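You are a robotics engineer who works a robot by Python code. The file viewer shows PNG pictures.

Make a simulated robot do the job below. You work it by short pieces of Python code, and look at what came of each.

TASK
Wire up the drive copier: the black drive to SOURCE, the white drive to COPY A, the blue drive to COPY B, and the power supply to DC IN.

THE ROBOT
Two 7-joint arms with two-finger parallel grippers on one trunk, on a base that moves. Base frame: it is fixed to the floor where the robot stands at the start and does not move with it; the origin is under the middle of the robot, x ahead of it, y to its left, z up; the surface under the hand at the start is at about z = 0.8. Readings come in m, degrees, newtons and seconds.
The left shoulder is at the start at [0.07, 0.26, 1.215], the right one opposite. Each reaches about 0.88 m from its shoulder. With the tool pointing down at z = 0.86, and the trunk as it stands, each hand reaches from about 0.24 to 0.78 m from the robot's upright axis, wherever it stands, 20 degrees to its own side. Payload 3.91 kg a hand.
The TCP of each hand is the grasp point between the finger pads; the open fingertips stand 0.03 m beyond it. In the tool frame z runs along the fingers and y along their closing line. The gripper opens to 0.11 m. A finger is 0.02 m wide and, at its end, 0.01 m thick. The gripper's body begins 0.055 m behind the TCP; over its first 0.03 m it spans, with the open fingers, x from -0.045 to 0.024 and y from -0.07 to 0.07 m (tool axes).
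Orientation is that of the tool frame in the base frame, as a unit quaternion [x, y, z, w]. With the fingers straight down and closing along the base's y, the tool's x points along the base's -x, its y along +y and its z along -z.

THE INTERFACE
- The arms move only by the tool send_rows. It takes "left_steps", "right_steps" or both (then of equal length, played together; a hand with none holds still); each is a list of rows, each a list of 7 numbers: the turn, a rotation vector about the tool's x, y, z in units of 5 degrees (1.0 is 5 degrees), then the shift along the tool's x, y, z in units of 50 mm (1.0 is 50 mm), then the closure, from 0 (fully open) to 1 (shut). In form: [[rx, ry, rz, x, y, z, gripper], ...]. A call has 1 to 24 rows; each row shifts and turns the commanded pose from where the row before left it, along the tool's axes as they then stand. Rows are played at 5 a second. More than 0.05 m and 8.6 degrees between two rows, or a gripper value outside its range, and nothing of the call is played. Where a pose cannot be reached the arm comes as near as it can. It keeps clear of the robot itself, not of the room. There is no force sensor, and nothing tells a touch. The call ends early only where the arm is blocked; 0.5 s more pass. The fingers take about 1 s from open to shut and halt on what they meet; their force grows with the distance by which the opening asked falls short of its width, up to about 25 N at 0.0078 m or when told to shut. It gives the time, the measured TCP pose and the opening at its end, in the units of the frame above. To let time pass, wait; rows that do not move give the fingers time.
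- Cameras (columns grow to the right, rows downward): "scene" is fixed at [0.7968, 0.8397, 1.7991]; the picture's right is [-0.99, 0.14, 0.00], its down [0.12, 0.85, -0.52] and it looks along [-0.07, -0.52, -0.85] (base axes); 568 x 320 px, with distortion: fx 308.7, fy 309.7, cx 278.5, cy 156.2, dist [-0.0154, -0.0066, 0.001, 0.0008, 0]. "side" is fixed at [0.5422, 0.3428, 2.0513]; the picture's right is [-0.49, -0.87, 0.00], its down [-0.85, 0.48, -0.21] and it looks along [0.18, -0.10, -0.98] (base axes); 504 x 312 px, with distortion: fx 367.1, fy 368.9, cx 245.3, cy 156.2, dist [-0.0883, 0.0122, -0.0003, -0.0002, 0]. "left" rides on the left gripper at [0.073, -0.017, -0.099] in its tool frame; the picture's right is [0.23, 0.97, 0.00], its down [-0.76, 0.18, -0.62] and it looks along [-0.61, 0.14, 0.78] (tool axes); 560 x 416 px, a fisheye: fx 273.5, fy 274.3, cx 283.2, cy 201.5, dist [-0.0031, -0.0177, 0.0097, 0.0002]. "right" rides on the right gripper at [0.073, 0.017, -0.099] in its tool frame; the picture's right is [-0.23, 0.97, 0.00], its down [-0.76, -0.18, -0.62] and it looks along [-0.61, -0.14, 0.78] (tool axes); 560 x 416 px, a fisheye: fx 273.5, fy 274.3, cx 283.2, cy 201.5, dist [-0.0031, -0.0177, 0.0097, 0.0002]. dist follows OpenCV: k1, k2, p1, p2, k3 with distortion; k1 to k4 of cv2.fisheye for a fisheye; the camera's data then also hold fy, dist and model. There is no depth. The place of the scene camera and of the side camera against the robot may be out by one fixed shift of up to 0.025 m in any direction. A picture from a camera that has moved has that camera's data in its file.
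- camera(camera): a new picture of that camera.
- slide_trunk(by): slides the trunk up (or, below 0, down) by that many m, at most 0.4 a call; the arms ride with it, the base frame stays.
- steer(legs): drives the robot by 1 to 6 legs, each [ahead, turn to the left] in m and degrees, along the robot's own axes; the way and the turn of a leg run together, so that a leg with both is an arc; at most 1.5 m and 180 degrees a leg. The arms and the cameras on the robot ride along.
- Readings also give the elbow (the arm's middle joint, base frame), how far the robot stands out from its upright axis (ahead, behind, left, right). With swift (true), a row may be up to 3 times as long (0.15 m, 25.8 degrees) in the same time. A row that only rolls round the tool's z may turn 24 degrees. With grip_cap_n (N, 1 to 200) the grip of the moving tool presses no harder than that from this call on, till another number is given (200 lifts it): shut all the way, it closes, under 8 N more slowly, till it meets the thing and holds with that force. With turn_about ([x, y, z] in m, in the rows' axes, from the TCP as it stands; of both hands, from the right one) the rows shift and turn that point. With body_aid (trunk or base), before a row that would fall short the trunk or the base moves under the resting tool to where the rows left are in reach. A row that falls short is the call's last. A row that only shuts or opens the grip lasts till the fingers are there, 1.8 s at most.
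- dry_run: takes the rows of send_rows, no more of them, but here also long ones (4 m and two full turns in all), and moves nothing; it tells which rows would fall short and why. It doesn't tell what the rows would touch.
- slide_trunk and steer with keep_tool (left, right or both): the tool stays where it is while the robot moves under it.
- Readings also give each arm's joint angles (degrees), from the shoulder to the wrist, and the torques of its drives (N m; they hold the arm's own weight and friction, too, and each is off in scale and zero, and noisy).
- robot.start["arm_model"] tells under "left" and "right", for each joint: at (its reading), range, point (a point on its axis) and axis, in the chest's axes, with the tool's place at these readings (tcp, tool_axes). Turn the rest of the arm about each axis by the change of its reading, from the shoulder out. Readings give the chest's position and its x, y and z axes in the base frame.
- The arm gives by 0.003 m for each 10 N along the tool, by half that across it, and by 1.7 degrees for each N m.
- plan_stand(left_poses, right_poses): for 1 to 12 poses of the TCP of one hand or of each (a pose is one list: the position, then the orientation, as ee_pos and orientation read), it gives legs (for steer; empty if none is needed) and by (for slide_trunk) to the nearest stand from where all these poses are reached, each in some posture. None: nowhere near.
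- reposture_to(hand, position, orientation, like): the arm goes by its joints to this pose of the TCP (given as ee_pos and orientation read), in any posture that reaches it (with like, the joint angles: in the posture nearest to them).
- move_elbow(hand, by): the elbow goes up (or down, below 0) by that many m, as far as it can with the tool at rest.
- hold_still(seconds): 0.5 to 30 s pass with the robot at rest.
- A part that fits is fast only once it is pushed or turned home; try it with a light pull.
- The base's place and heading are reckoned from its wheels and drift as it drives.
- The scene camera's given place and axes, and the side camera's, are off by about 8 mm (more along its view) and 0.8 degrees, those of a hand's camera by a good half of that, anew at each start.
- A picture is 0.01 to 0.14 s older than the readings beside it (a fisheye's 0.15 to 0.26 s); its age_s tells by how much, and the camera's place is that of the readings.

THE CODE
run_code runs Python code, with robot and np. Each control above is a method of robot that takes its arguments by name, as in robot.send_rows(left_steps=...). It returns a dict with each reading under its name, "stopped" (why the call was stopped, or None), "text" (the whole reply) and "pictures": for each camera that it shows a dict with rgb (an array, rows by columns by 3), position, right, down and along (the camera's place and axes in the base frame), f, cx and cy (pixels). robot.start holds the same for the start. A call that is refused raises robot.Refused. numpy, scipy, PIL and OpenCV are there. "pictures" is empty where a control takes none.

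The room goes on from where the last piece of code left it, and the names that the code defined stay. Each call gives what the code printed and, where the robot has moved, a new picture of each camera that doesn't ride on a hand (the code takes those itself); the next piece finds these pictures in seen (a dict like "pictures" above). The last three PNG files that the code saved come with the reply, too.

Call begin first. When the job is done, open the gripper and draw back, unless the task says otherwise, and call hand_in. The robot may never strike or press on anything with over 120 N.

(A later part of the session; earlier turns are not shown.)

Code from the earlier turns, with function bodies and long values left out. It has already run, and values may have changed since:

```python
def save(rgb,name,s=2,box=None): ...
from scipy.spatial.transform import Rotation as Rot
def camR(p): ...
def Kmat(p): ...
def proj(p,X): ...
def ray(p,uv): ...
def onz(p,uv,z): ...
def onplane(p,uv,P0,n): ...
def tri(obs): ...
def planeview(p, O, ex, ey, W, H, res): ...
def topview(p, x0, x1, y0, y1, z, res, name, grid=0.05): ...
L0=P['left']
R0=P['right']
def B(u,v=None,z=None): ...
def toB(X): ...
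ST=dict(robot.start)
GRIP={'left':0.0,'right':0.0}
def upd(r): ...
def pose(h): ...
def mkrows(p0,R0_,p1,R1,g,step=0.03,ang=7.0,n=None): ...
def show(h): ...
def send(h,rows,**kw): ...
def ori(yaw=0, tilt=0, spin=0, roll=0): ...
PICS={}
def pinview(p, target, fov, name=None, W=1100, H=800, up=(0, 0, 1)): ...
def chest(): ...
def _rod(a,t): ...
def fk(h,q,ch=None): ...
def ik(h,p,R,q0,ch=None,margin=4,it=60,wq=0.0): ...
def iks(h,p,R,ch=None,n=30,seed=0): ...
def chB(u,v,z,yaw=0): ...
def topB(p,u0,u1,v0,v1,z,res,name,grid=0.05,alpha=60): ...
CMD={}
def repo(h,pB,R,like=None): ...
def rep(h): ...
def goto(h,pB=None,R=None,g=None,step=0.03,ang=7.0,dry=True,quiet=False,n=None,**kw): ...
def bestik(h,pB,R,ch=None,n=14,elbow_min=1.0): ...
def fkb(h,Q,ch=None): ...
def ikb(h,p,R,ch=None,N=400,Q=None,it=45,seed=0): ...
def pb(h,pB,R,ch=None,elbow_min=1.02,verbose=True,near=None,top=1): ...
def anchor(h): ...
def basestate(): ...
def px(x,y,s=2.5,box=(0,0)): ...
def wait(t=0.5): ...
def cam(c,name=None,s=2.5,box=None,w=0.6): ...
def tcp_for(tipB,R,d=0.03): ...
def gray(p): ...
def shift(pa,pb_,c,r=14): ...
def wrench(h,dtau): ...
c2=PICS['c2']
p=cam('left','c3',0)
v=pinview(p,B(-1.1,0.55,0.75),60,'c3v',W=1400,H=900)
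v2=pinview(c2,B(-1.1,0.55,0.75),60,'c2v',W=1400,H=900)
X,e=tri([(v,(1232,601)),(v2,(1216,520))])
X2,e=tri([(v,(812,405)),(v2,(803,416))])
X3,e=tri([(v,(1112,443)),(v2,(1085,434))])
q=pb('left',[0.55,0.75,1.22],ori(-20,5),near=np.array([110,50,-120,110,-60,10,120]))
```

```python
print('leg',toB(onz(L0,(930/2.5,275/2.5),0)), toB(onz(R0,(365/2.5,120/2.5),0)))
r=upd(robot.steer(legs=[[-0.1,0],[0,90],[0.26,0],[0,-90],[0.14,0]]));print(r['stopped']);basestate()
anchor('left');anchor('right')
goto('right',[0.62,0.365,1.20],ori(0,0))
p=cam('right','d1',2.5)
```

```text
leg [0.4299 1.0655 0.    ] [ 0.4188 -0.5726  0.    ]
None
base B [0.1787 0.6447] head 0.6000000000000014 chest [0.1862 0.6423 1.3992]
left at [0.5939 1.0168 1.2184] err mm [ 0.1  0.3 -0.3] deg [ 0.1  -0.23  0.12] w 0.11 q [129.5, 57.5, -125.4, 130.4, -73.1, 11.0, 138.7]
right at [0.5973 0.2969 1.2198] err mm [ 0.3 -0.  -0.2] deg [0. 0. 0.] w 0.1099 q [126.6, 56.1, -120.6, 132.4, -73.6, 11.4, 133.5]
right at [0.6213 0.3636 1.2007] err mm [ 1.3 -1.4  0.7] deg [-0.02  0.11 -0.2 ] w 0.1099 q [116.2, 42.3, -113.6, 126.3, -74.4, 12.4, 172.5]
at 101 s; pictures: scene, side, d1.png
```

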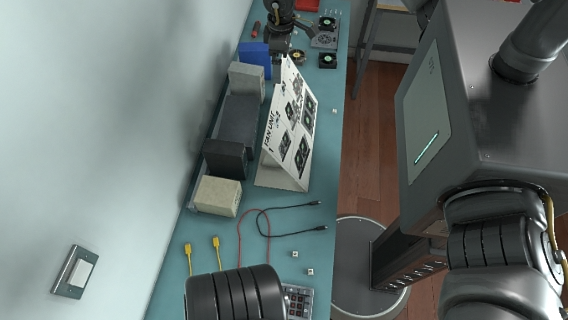

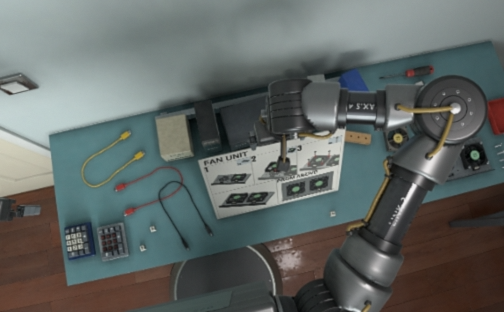

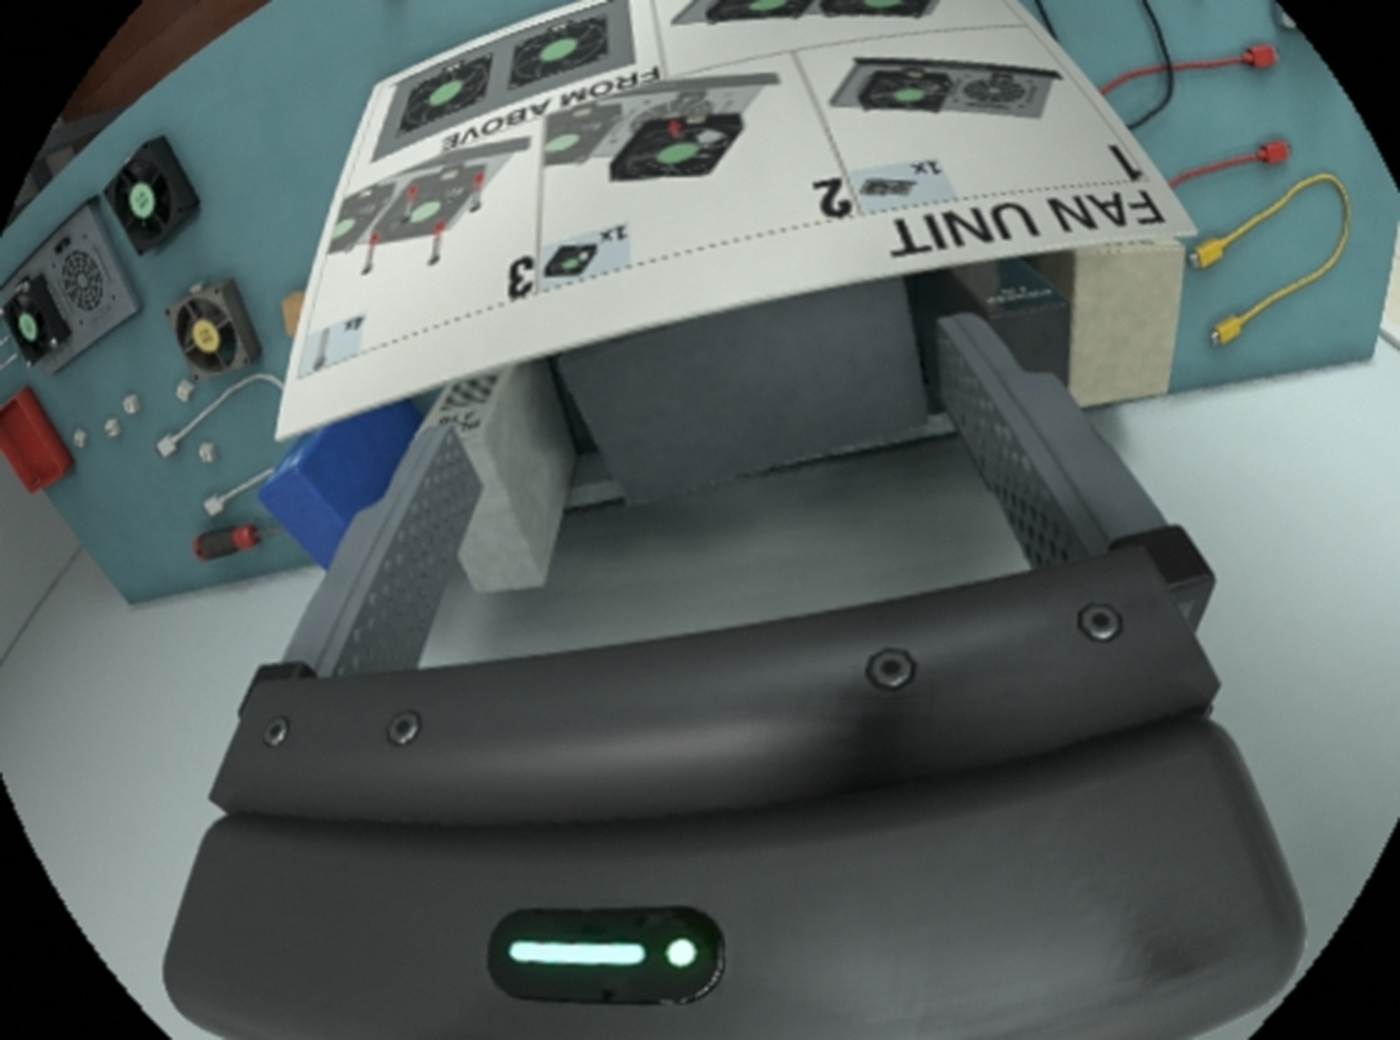

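```python
d1=PICS['d1']
print(toB(onz(d1,px(277,437),1.062)),toB(onz(d1,px(1197,235),1.062)),toB(onz(d1,px(376,84),0.802)))
Rc=ori(0,-30,-90)
goto('right',[0.62,0.365,1.20],ori(90,0))
goto('right',[0.685,0.365,1.14],Rc)
p=cam('right','d2',2.5);show('right')
```

```text
[0.6443 0.1488 1.062 ] [0.6385 0.5684 1.062 ] [0.4932 0.1438 0.802 ]
right at [0.6191 0.3655 1.1999] err mm [-0.9  0.5 -0.1] deg [-0.12  0.23 -0.07] w 0.1099 q [119.0, 41.2, -117.7, 126.6, -71.2, 12.8, 82.8]
right at [0.6865 0.3652 1.1407] err mm [1.5 0.2 0.7] deg [ 0.21 -0.07  0.05] w 0.1099 q [106.9, 20.3, -134.3, 79.9, -75.1, 47.0, 48.9]
right B [0.6866 0.3654 1.1404] z [-0.4989  0.0027 -0.8666] x [ 0.0008 -1.     -0.0036] w 0.1099 q [106.9, 20.3, -134.3, 79.9, -75.1, 46.9, 48.9] elbowB [0.6114 0.2762 1.4841]
at 107 s; pictures: scene, side, d2.png
```

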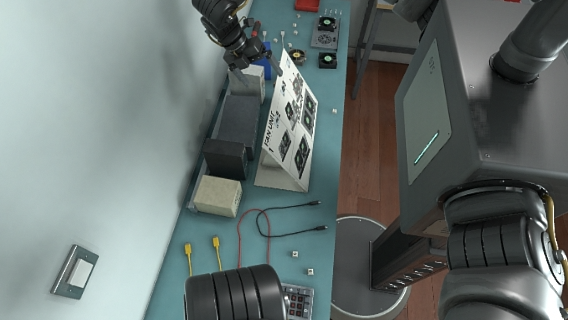

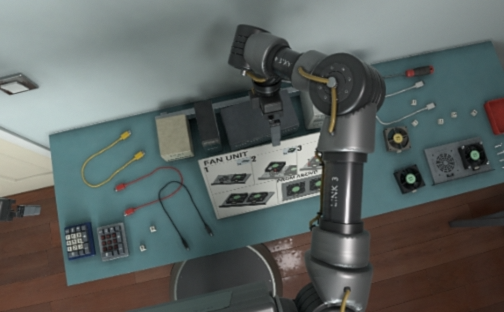

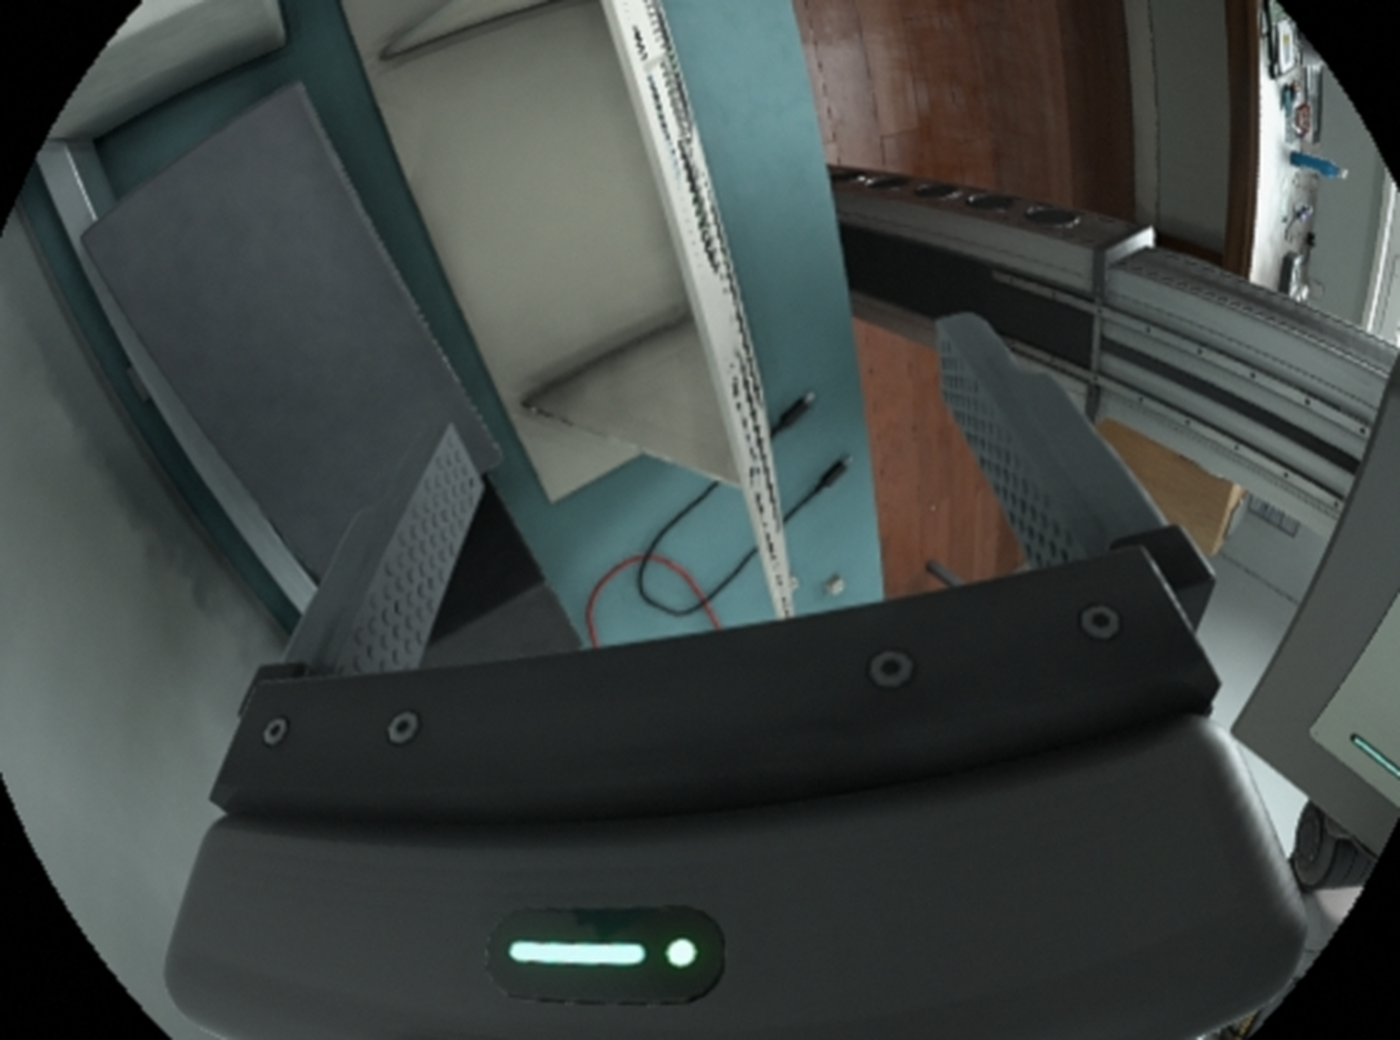

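```python
d2=PICS['d2']
for uv in [(605,0),(693,310),(780,615)]: print(toB(onz(d2,px(*uv),1.061)))
for uv in [(665,0),(760,350)]: print('frontbottom',toB(onz(d2,px(*uv),0.803)))
print('plate corner',toB(onz(d2,px(553,502),0.802)))
Rc=Rot.from_euler('z',0.6,degrees=True).as_matrix()@ori(0,-30,-90)
ridge=np.array([0.6415,0.359,1.062]);dn=toB(Rc[:,2])
goto('right',ridge-0.04*dn,Rc,g=0.5)
goto('right',ridge+0.012*dn,Rc,step=0.015)
p=cam('right','d3',2.5)
```

```text
[0.6462 0.2735 1.061 ]
[0.6454 0.3658 1.061 ]
[0.6414 0.5016 1.061 ]
frontbottom [0.4941 0.2542 0.803 ]
frontbottom [0.4858 0.5306 0.803 ]
plate corner [0.6812 0.569  0.802 ]
right at [0.6613 0.3585 1.096 ] err mm [-0.1 -0.7 -0.6] deg [ 0.14  0.16 -0.37] w 0.0551 q [102.4, 24.1, -132.1, 85.1, -71.9, 39.9, 53.2]
right at [0.6359 0.3581 1.0502] err mm [ 0.4 -0.8 -1.4] deg [ 0.14  0.16 -0.37] w 0.0551 q [97.7, 26.3, -131.2, 89.4, -67.9, 33.7, 57.6]
at 111 s; pictures: scene, side, d3.png
```

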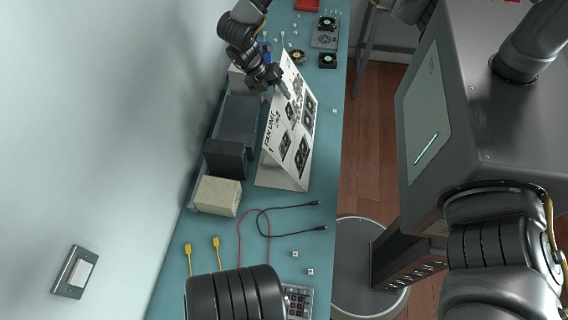

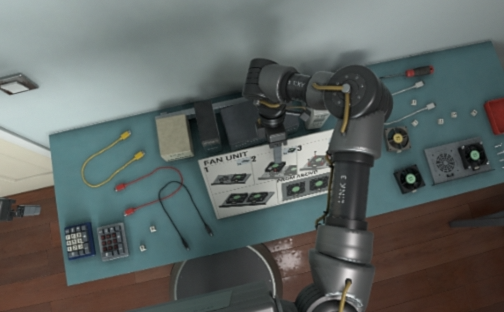

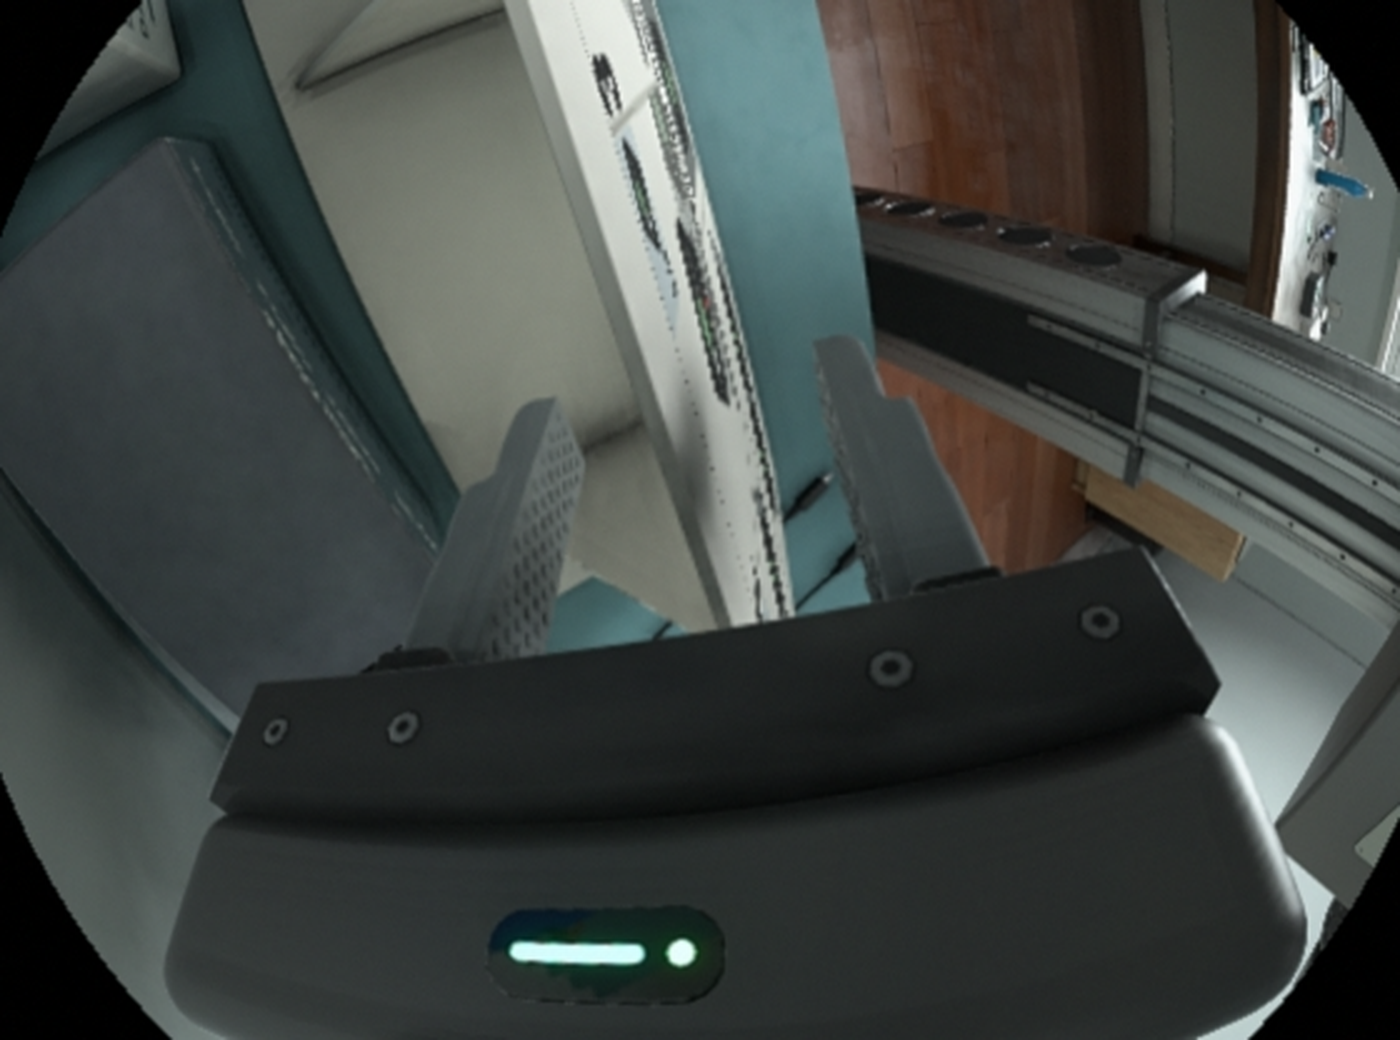

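```python
d3=PICS['d3']
def totool(p,X): return (np.asarray(X)-p['tcp'])@p['Rt']
for uv in [(505,0),(640,410),(718,622),(525,0),(660,410),(730,620)]:
    print(uv,totool(d3,onplane(d3,px(*uv),d3['tcp']-0.012*d3['Rt'][:,2],d3['Rt'][:,2])))
for uv in [(555,398),(817,343)]:
    print('finger',totool(d3,onplane(d3,px(*uv),d3['tcp']+0.03*d3['Rt'][:,2],d3['Rt'][:,2])))
```

```text
(505, 0) [ 0.0857 -0.0047 -0.012 ]
(640, 410) [ 0.025  -0.0042 -0.012 ]
(718, 622) [-0.0226 -0.003  -0.012 ]
(525, 0) [ 0.0848 -0.0023 -0.012 ]
(660, 410) [ 0.0243 -0.0013 -0.012 ]
(730, 620) [-0.0226 -0.0007 -0.012 ]
finger [ 0.0094 -0.032   0.03  ]
finger [0.0094 0.0256 0.03  ]
at 111 s; pictures: none, as the robot has not moved
```

```python
def grip(h,g,n=1,**kw):
    GRIP[h]=g
    r=send(h,[[0,0,0,0,0,0,float(g)]]*n,**kw); return r
def rel(h,d,**kw): return goto(h,toB(CMD[h][0])+np.asarray(d,float),**kw)
goto('right',ridge+0.018*dn,Rc,g=0.85,n=4)
grip('right',1.0,4);print(ST['right_width'])
card_grasp=(toB(CMD['right'][0]),CMD['right'][1].copy())
t0=np.array(ST['right_joint torques'])
cam('right','d4',0)
rel('right',[-0.005,0,0.02],step=0.005)
p=cam('right','d5',2.5);print(wrench('right',np.array(ST['right_joint torques'])-t0))
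```

```text
right at [0.633  0.3595 1.0455] err mm [ 0.5  0.6 -0.9] deg [ 0.14  0.16 -0.37] w 0.016 q [97.1, 26.6, -131.1, 89.7, -67.6, 33.0, 57.9]
0.0027
right at [0.6274 0.3583 1.0664] err mm [-0.1 -0.6 -0. ] deg [ 0.09 -0.11  0.24] w 0.0027 q [99.6, 27.9, -129.9, 93.3, -69.1, 33.0, 59.1]
[-1.7505  0.1441  2.0338]
at 116 s; pictures: scene, side, d5.png
```

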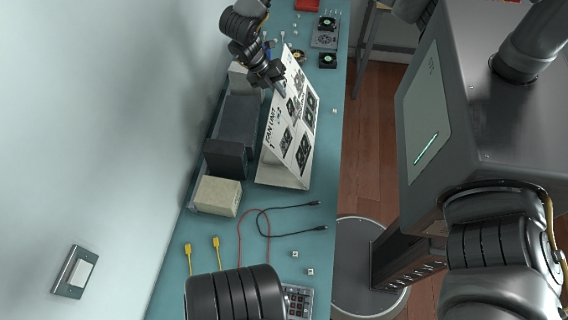

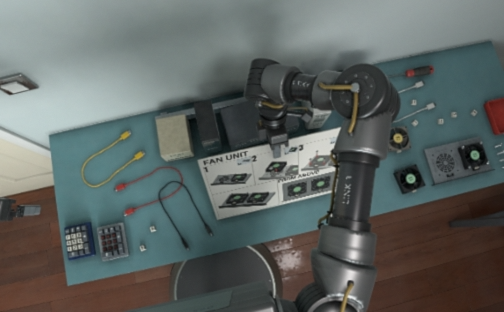

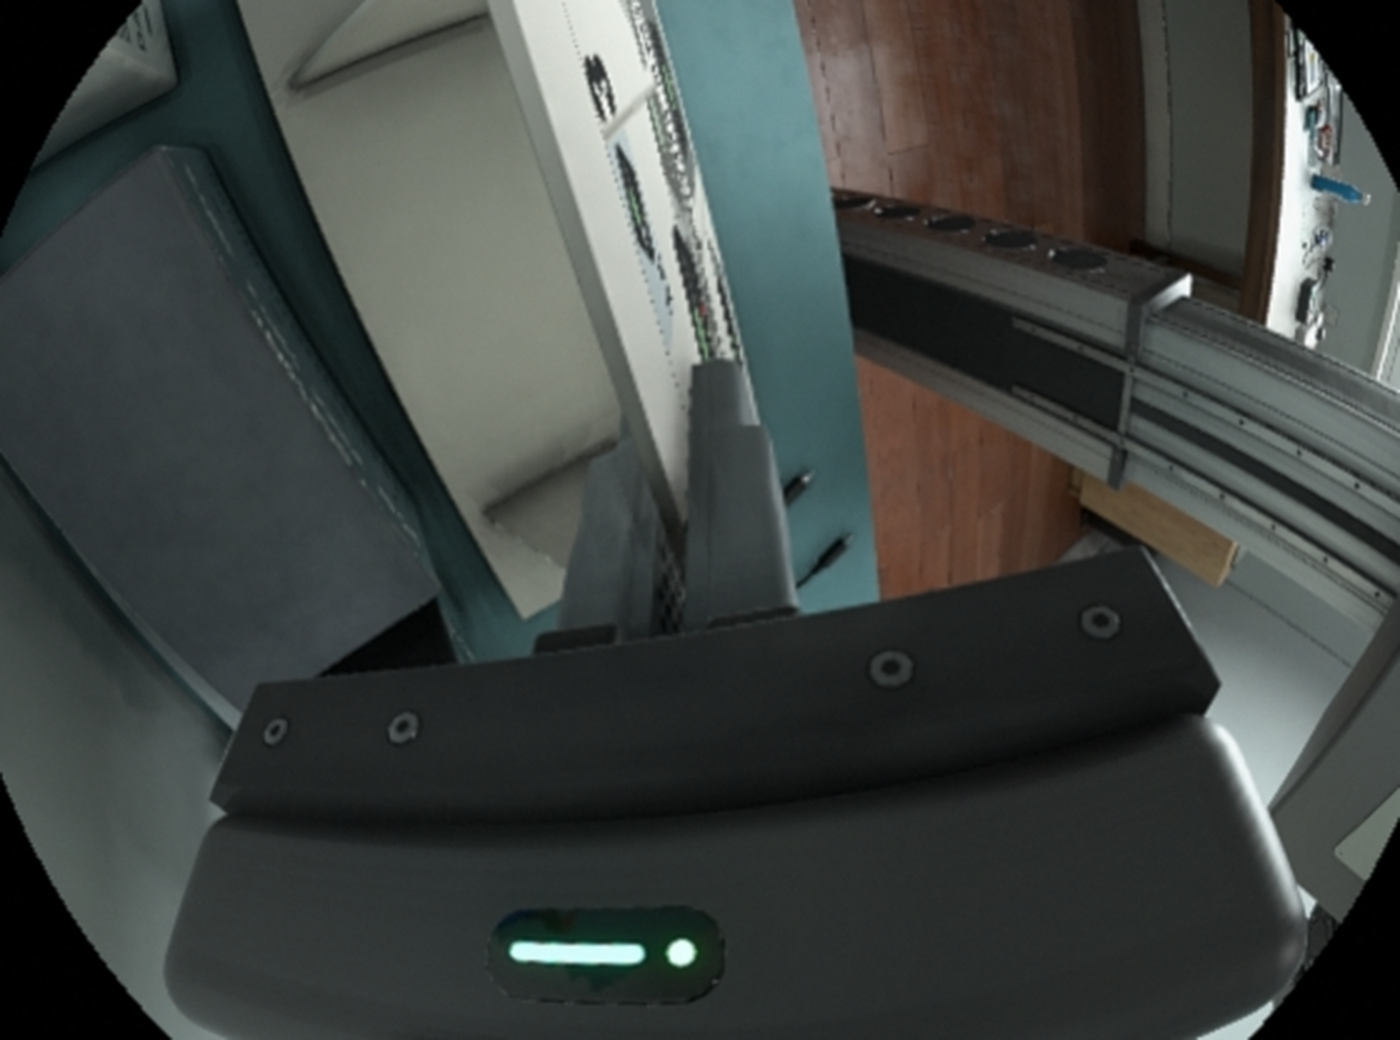

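```python
d4,d5=PICS['d4'],PICS['d5']
pts=[px(295,85),px(487,512),px(600,80)]
print([shift(d4,d5,c,10) for c in pts])
rel('right',[-0.02,0,0.06],step=0.01)
d6=cam('right','d6',0,w=2);print([shift(d5,d6,c,10) for c in pts])
r=upd(robot.steer(legs=[[-0.40,0],[0,179.4]]));print(r['stopped']);basestate()
CMD['right']=pose('right');CMD['left']=pose('left')
d7=cam('right','d7',2);print([shift(d5,d7,c,10) for c in pts])
show('left');show('right')
cam('left','d8',2);
```

```text
[array([-0.1034, -0.1018], dtype=float32), array([0.2339, 0.0092], dtype=float32), array([ 0.0678, -0.0405], dtype=float32)]
right at [0.6063 0.3581 1.1264] err mm [-1.2 -0.8 -0. ] deg [-0.03  0.11  0.27] w 0.0003 q [107.4, 31.4, -127.8, 103.0, -72.1, 36.1, 63.7]
[array([nan, nan]), array([nan, nan]), array([nan, nan])]
None
base B [-0.2142  0.6335] head 184.2 chest [-0.2168  0.6359  1.3961]
[array([nan, nan]), array([nan, nan]), array([nan, nan])]
left B [-0.6028  0.2363  1.2183] z [-0.078   0.0256 -0.9966] x [ 0.9578 -0.2756 -0.0821] w 0.11 q [129.1, 57.8, -124.1, 130.2, -74.0, 11.7, 138.5] elbowB [-0.4288  0.0529  1.5243]
right B [-0.6576  0.893   1.1261] z [ 0.5012  0.037  -0.8645] x [-0.0752  0.9972 -0.0009] w 0.0003 q [107.4, 31.3, -127.8, 102.9, -72.1, 36.1, 63.6] elbowB [-0.6446  1.0426  1.4774]
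at 131 s; pictures: scene, side, d7.png, d8.png
```

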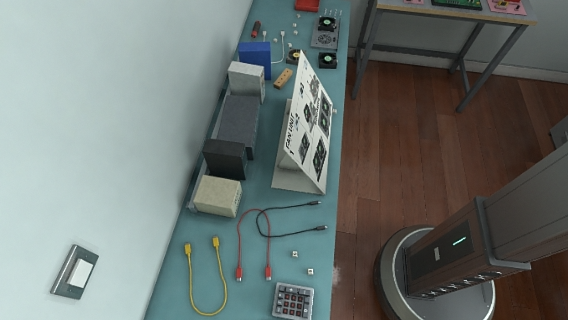

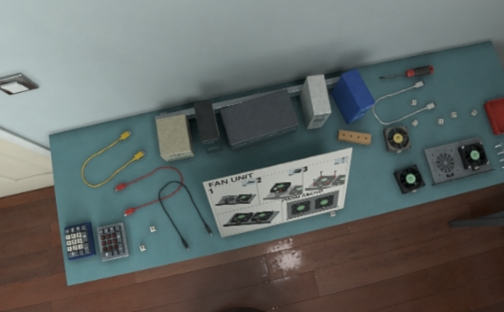

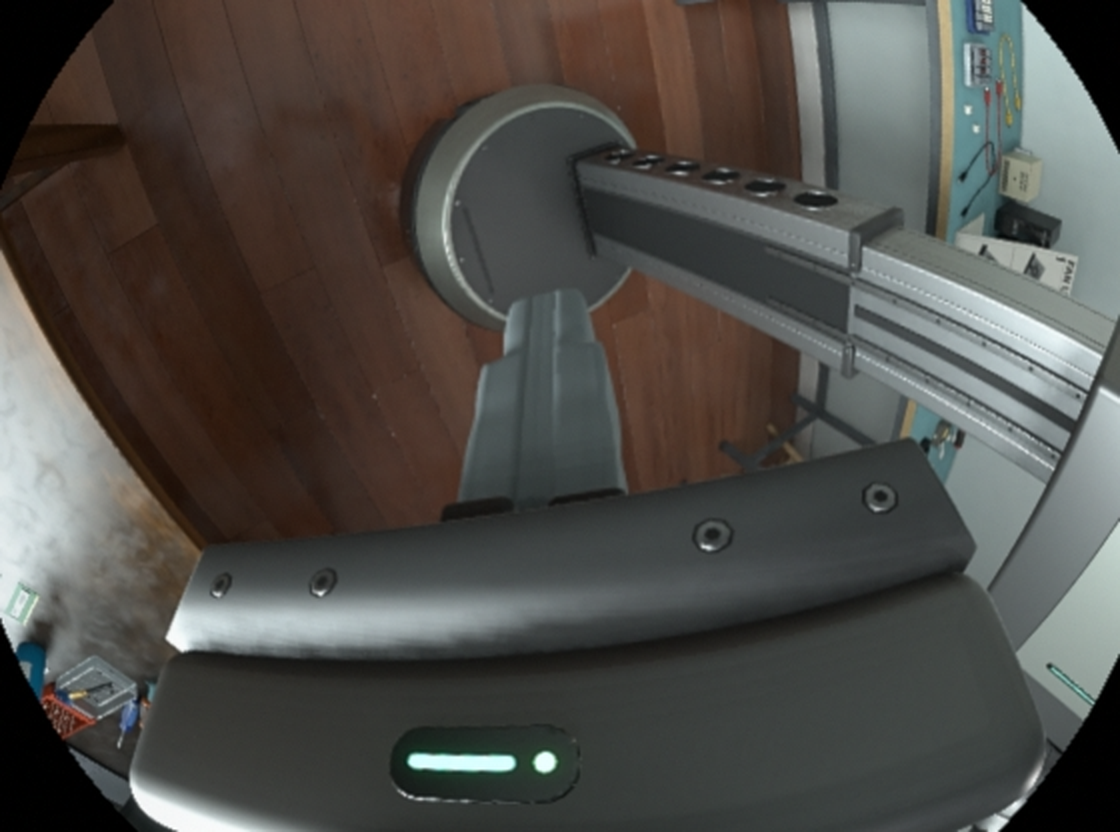

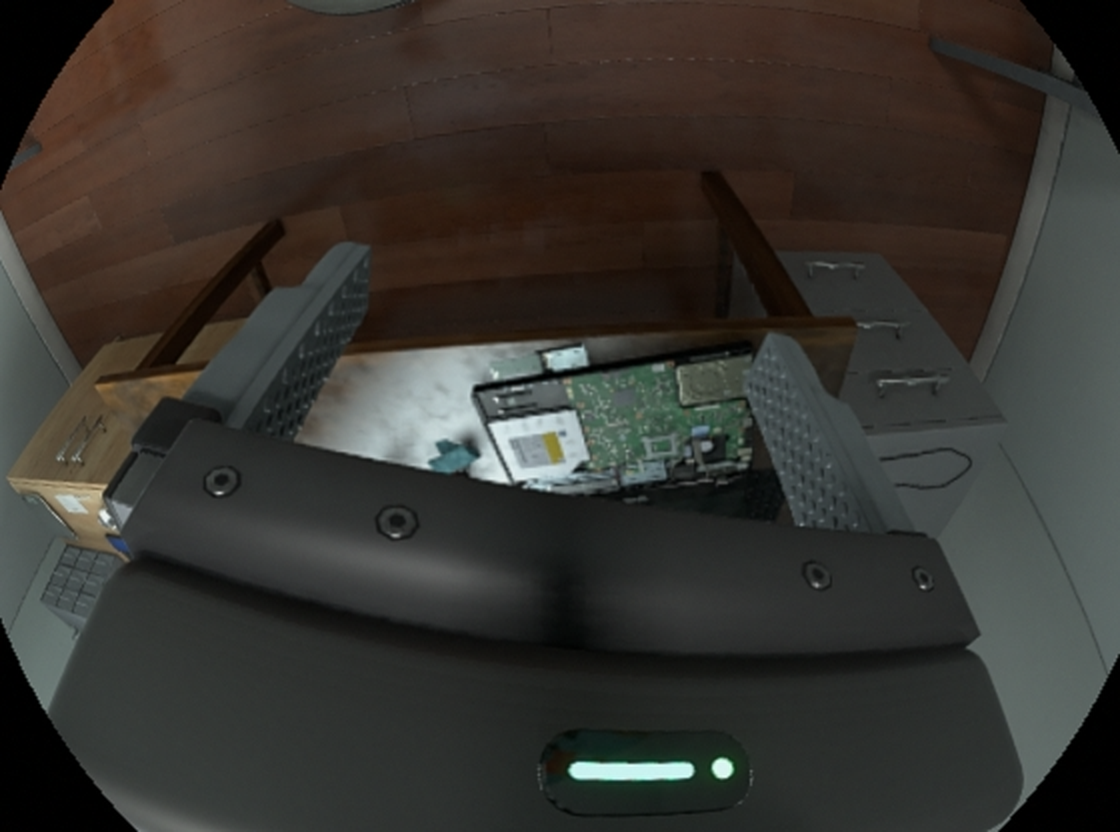

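```python
save(PICS['d6']['rgb'],'d6.png',2.5)
S1=seen['scene'];D1=seen['side']
save(S1['rgb'],'scene.png',4,(180,0,400,260))
topB(D1,0.3,1.0,-0.3,1.0,0.8,0.001,'topB',0.1);
```

```text
at 131 s; pictures: d6.png, scene.png, topB.png
```

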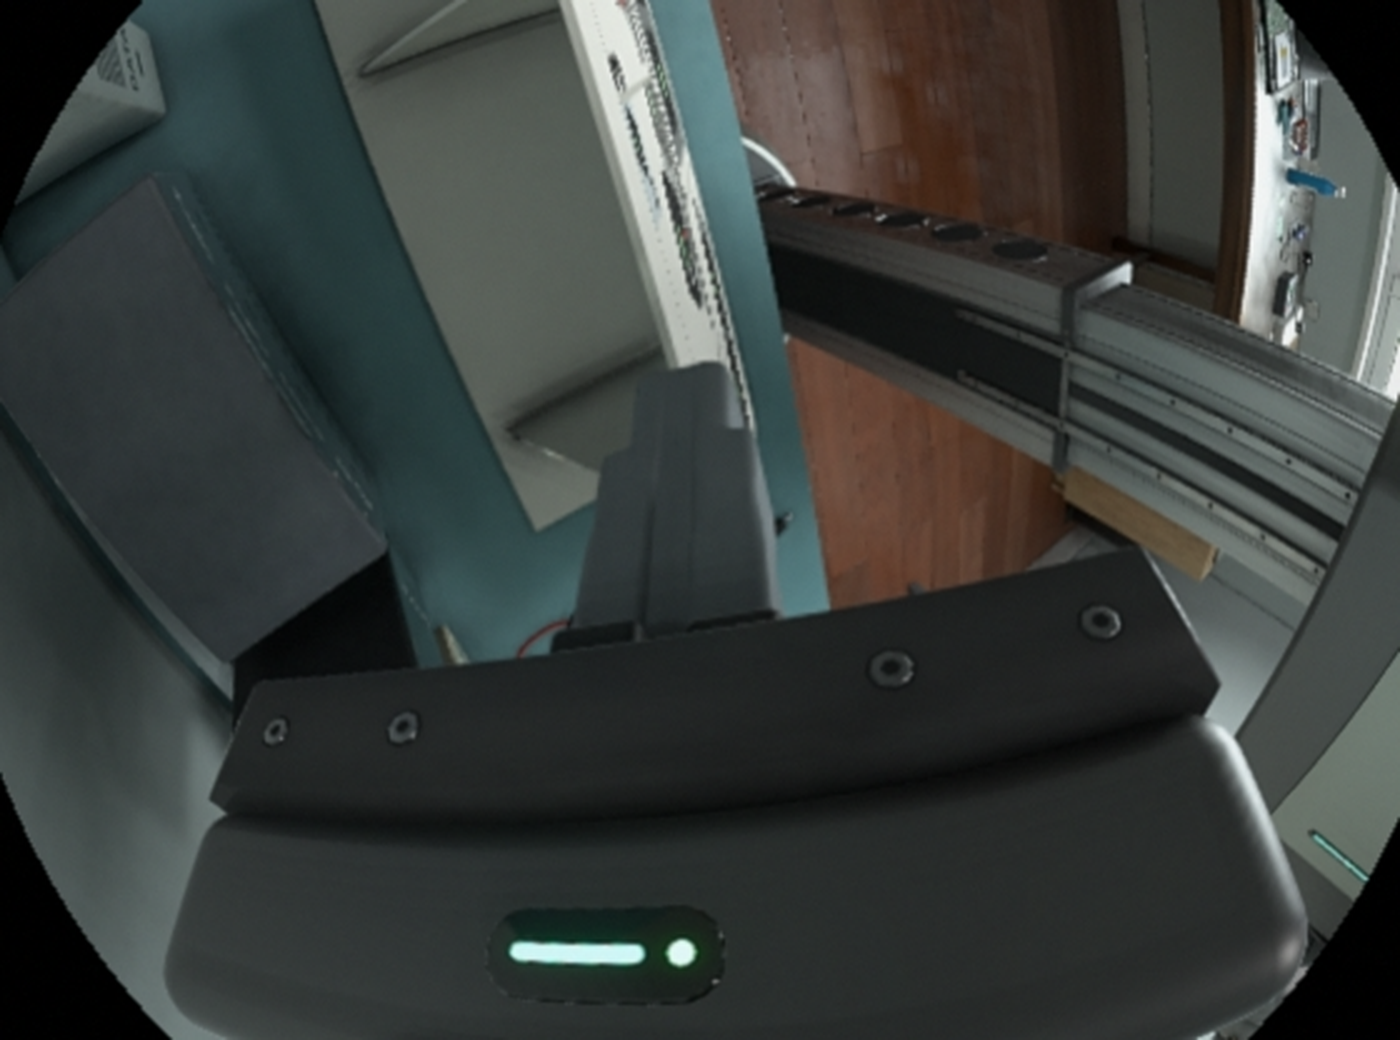

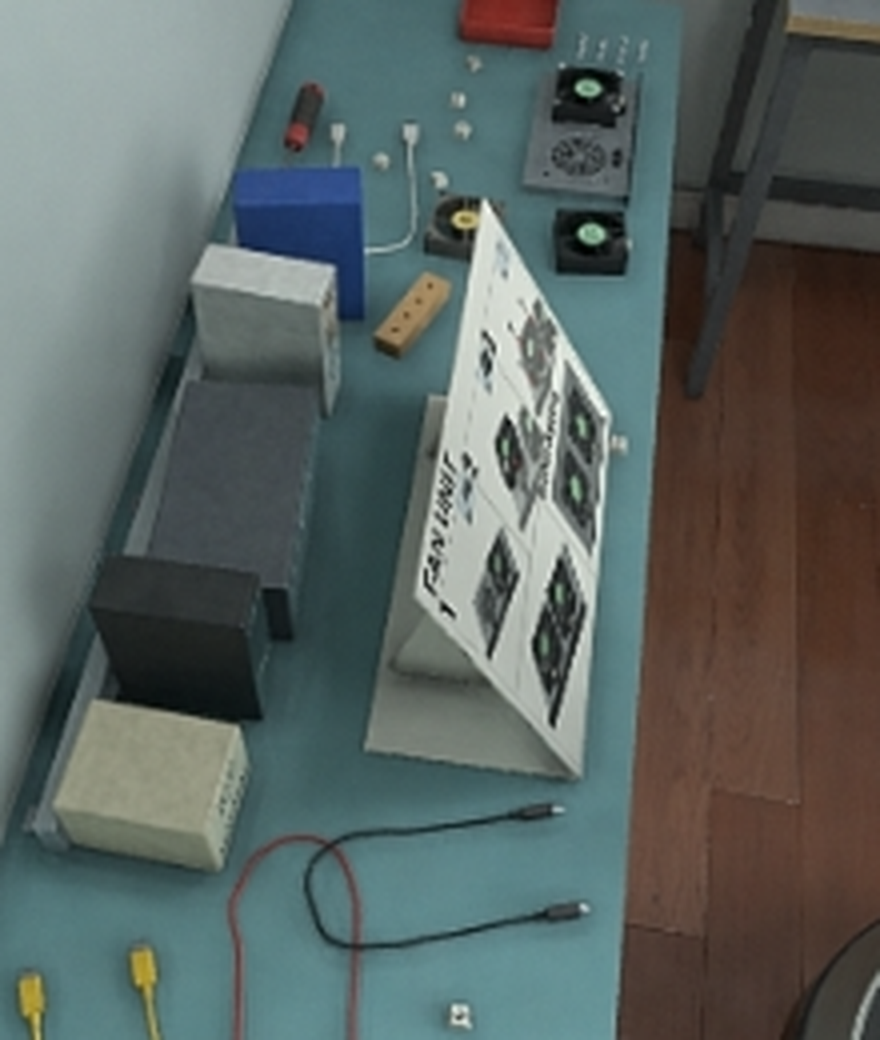

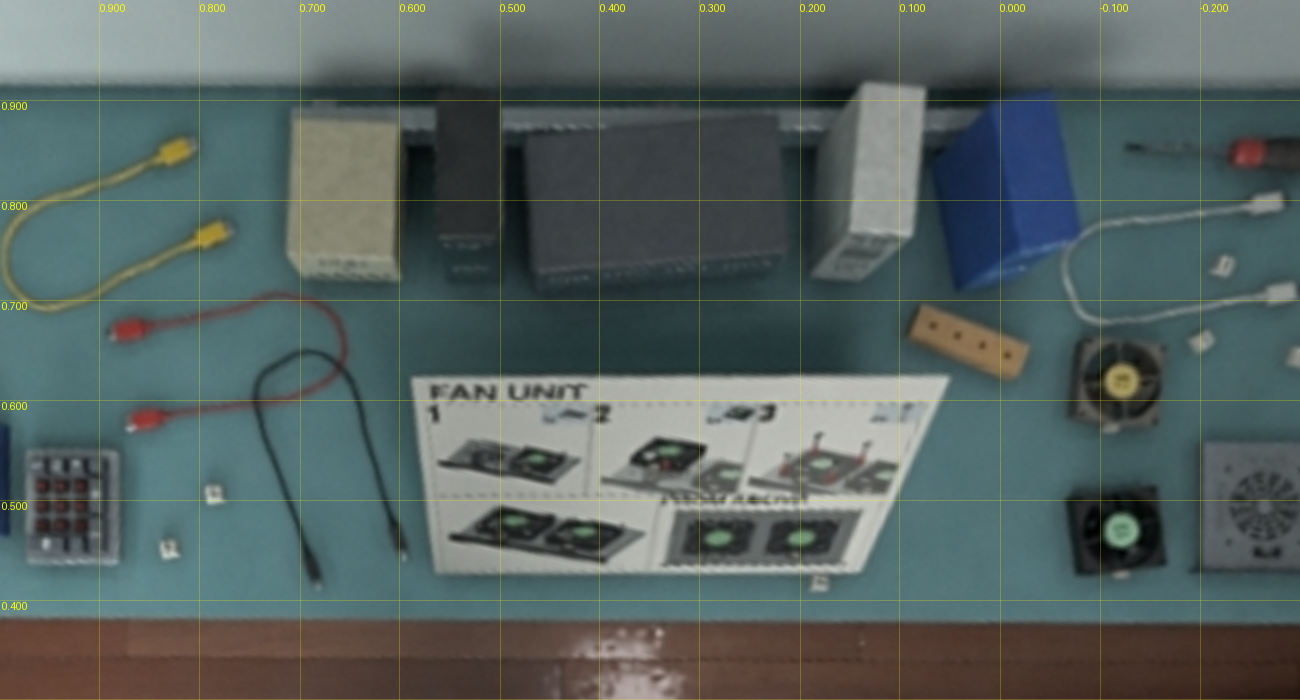

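```python
grip('right',0.0)
anchor('right');anchor('left')
goto('right',[-0.66,0.90,1.13],ori(270,0))
goto('right',[-0.80,0.92,1.08],ori(200,10))
e1=cam('right','e1',2)
goto('right',[-0.80,0.72,1.08],ori(180,10))
e2=cam('right','e2',2)
```

```text
right at [-0.6587  0.8934  1.1255] err mm [-0.5  0.8 -0.2] deg [0. 0. 0.] w 0.11 q [107.3, 31.4, -127.8, 102.9, -72.2, 36.0, 63.5]
left at [-0.6028  0.2363  1.2183] err mm [0. 0. 0.] deg [0. 0. 0.] w 0.11 q [129.1, 57.8, -124.1, 130.2, -74.0, 11.7, 138.5]
right at [-0.659   0.9015  1.1303] err mm [1.  1.5 0.3] deg [-0.02  0.16  0.18] w 0.11 q [112.0, 42.8, -124.2, 127.4, -65.6, 1.6, 84.2]
right at [-0.8001  0.9195  1.0795] err mm [-0.1 -0.5 -0.5] deg [-0.15  0.29 -0.06] w 0.11 q [100.0, 42.0, -120.0, 98.6, -58.0, -2.6, 129.7]
right at [-0.8011  0.7187  1.0802] err mm [-1.1 -1.3  0.2] deg [ 0.09 -0.25  0.09] w 0.11 q [96.4, 14.0, -112.8, 90.0, -67.2, -3.4, 170.0]
at 142 s; pictures: scene, side, e1.png, e2.png
```

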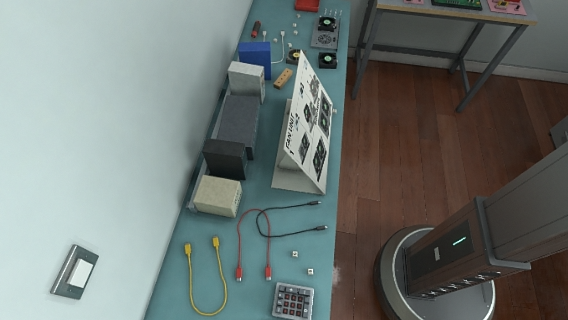

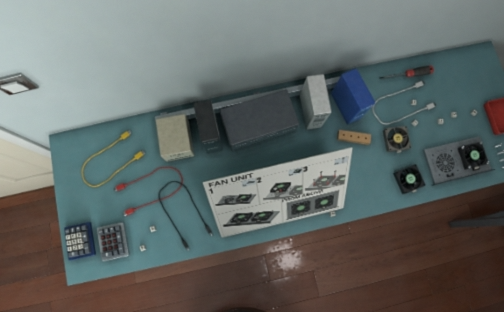

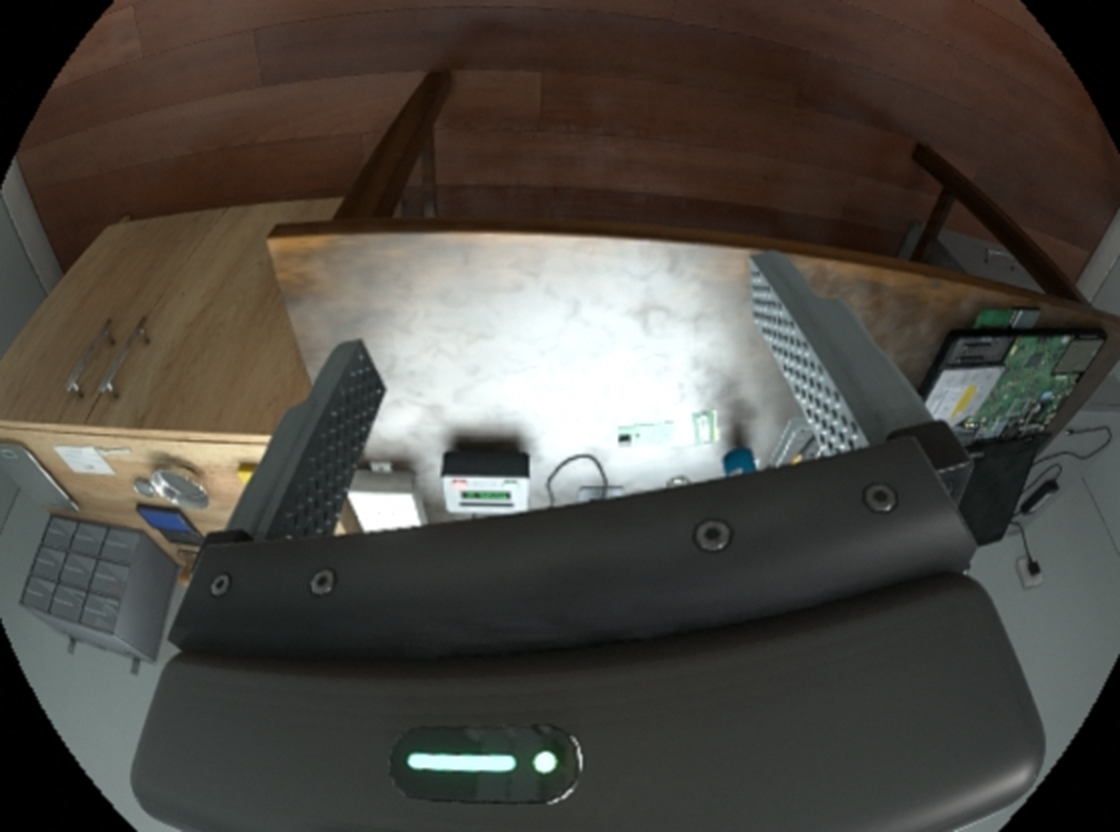

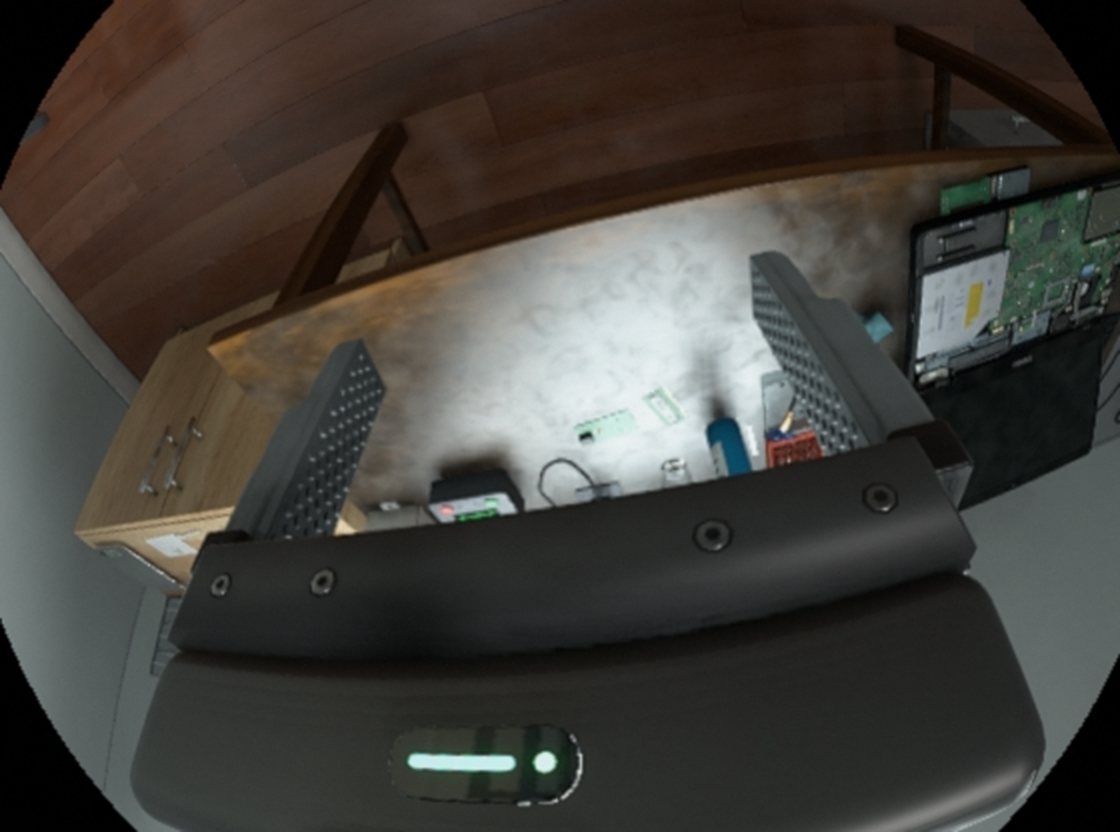

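```python
for a,b in [((267,239),(208,349)),((624,438),(586,437)),((447,72),(401,123))]:
    X,e=tri([(e1,px(*a,2)),(e2,px(*b,2))]);print(toB(X),e)
print(toB(onz(e1,px(750,250,2),0.765)),toB(onz(e1,px(714,410,2),0.765)),toB(onz(e1,px(619,428,2),0.765)))
for cu,cz in[(0.10,1.4),(0.14,1.4),(0.14,1.33),(0.17,1.36)]:
    ch=chB(cu,0.355,cz);print(cu,cz)
    for dv in(0.11,0.15):
        pb('right',[0.57,0.355-dv,1.045],ori(0,-30,-90),ch)
        pb('right',[0.61,0.355-dv,1.12],ori(0,-30,-90),ch)
```

```text
[-0.9683  1.1656  0.7506] [array([0.1, 0.6]), array([-0.2, -0.4])]
[-1.2364  0.7799  0.747 ] [array([0.1, 0.3]), array([-0.1, -0.3])]
[-1.0104  1.1043 -0.0238] [array([0.2, 0.2]), array([-0.2, -0.1])]
[-0.9385  0.7246  0.765 ] [-1.1541  0.6906  0.765 ] [-1.1942  0.7968  0.765 ]
0.1 1.4
right [0.57  0.245 1.045] 18 [  95.    4. -129.   78.  -62.   42.   72.] [0.55 0.09 1.41]
right [0.61  0.245 1.12 ] 16 [ 103.    0. -131.   70.  -68.   53.   64.] [0.54 0.12 1.46]
right [0.57  0.205 1.045] 18 [  95.    9. -129.   80.  -64.   39.   69.] [0.55 0.06 1.41]
right [0.61  0.205 1.12 ] 15 [ 103.    5. -131.   73.  -69.   51.   61.] [0.54 0.08 1.47]
0.14 1.4
right [0.57  0.245 1.045] 22 [  95.    8. -125.   89.  -61.   35.   79.] [0.59 0.07 1.41]
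right [0.61  0.245 1.12 ] 20 [ 104.    6. -126.   84.  -64.   46.   75.] [0.58 0.08 1.47]
right [0.57  0.205 1.045] 21 [  95.   13. -126.   92.  -62.   33.   76.] [0.58 0.04 1.42]
right [0.61  0.205 1.12 ] 19 [ 104.   10. -128.   87.  -65.   45.   72.] [0.58 0.05 1.48]
0.14 1.33
right [0.57  0.245 1.045] 22 [ 104.    9. -125.   95.  -59.   41.   84.] [0.58 0.06 1.41]
right [0.61  0.245 1.12 ] 20 [ 113.    6. -127.   87.  -64.   53.   76.] [0.57 0.08 1.46]
right [0.57  0.205 1.045] 22 [ 104.   14. -125.   98.  -62.   39.   80.] [0.58 0.03 1.41]
right [0.61  0.205 1.12 ] 17 [ 114.   10. -130.   91.  -63.   53.   74.] [0.56 0.05 1.47]
0.17 1.36
right [0.57  0.245 1.045] 23 [ 100.   10. -124.  101.  -58.   34.   88.] [0.61 0.05 1.41]
right [0.61  0.245 1.12 ] 23 [ 110.    9. -124.   95.  -61.   46.   83.] [0.6  0.06 1.47]
right [0.57  0.205 1.045] 23 [ 100.   16. -123.  103.  -61.   33.   84.] [0.61 0.02 1.41]
right [0.61  0.205 1.12 ] 21 [ 110.   13. -126.   98.  -62.   45.   80.] [0.6  0.03 1.47]
at 142 s; pictures: none, as the robot has not moved
```

```python
def basepose():
    x,y,a=ST['robot x, y, heading'];b=toB([x,y,0]);return b[0],b[1],a+16.6
def wrap(a): return (a+180)%360-180
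def steer(legs,**k):
    r=upd(robot.steer(legs=[[float(a),float(b)] for a,b in legs],**k))
    if r['stopped']: print('STOPPED',r['stopped']);raise RuntimeError('steer stopped')
    return r
def turnto(a):
    for i in range(2):
        d=wrap(a-basepose()[2])
        if abs(d)<0.7: break
        steer([[0,d]])
goto('right',[-0.66,0.92,1.22],ori(220,0))
turnto(-90);steer([[basepose()[1]-0.355,0]]);turnto(0)
steer([[0.145-basepose()[0],0]]);basestate()
anchor('right');anchor('left')
goto('right',[0.57,0.22,1.20],ori(60,0))
goto('left',[0.57,0.49,1.20],ori(-60,0))
f1=cam('right','f1',2);f2=cam('left','f2',2,w=0)
```

```text
right at [-0.6612  0.9201  1.2214] err mm [-1.2  0.1  1.4] deg [ 0.    0.   -0.08] w 0.11 q [125.9, 46.7, -121.5, 128.7, -71.9, 16.0, 132.0]
base B [0.1491 0.3548] head 0.0 chest [0.1488 0.3544 1.3968]
right at [0.5708 0.0369 1.221 ] err mm [ 0.3 -0.3 -0.3] deg [ 0.05  0.15 -0.  ] w 0.11 q [125.0, 47.1, -119.6, 129.0, -73.3, 16.2, 132.4]
left at [0.566  0.7231 1.2185] err mm [-0.2  0.4  0.3] deg [0. 0. 0.] w 0.11 q [129.1, 57.8, -123.8, 130.4, -74.2, 11.7, 138.8]
right at [0.569  0.221  1.1997] err mm [-1.   1.  -0.3] deg [ 0.16 -0.02  0.03] w 0.11 q [116.6, 19.1, -111.0, 125.7, -65.8, 13.5, 134.8]
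left at [0.5709 0.4873 1.2001] err mm [ 0.9 -2.7  0.1] deg [ 0.17 -0.19 -0.16] w 0.11 q [118.1, 18.8, -113.2, 125.9, -63.8, 13.8, 134.8]
at 165 s; pictures: scene, side, f1.png, f2.png
```

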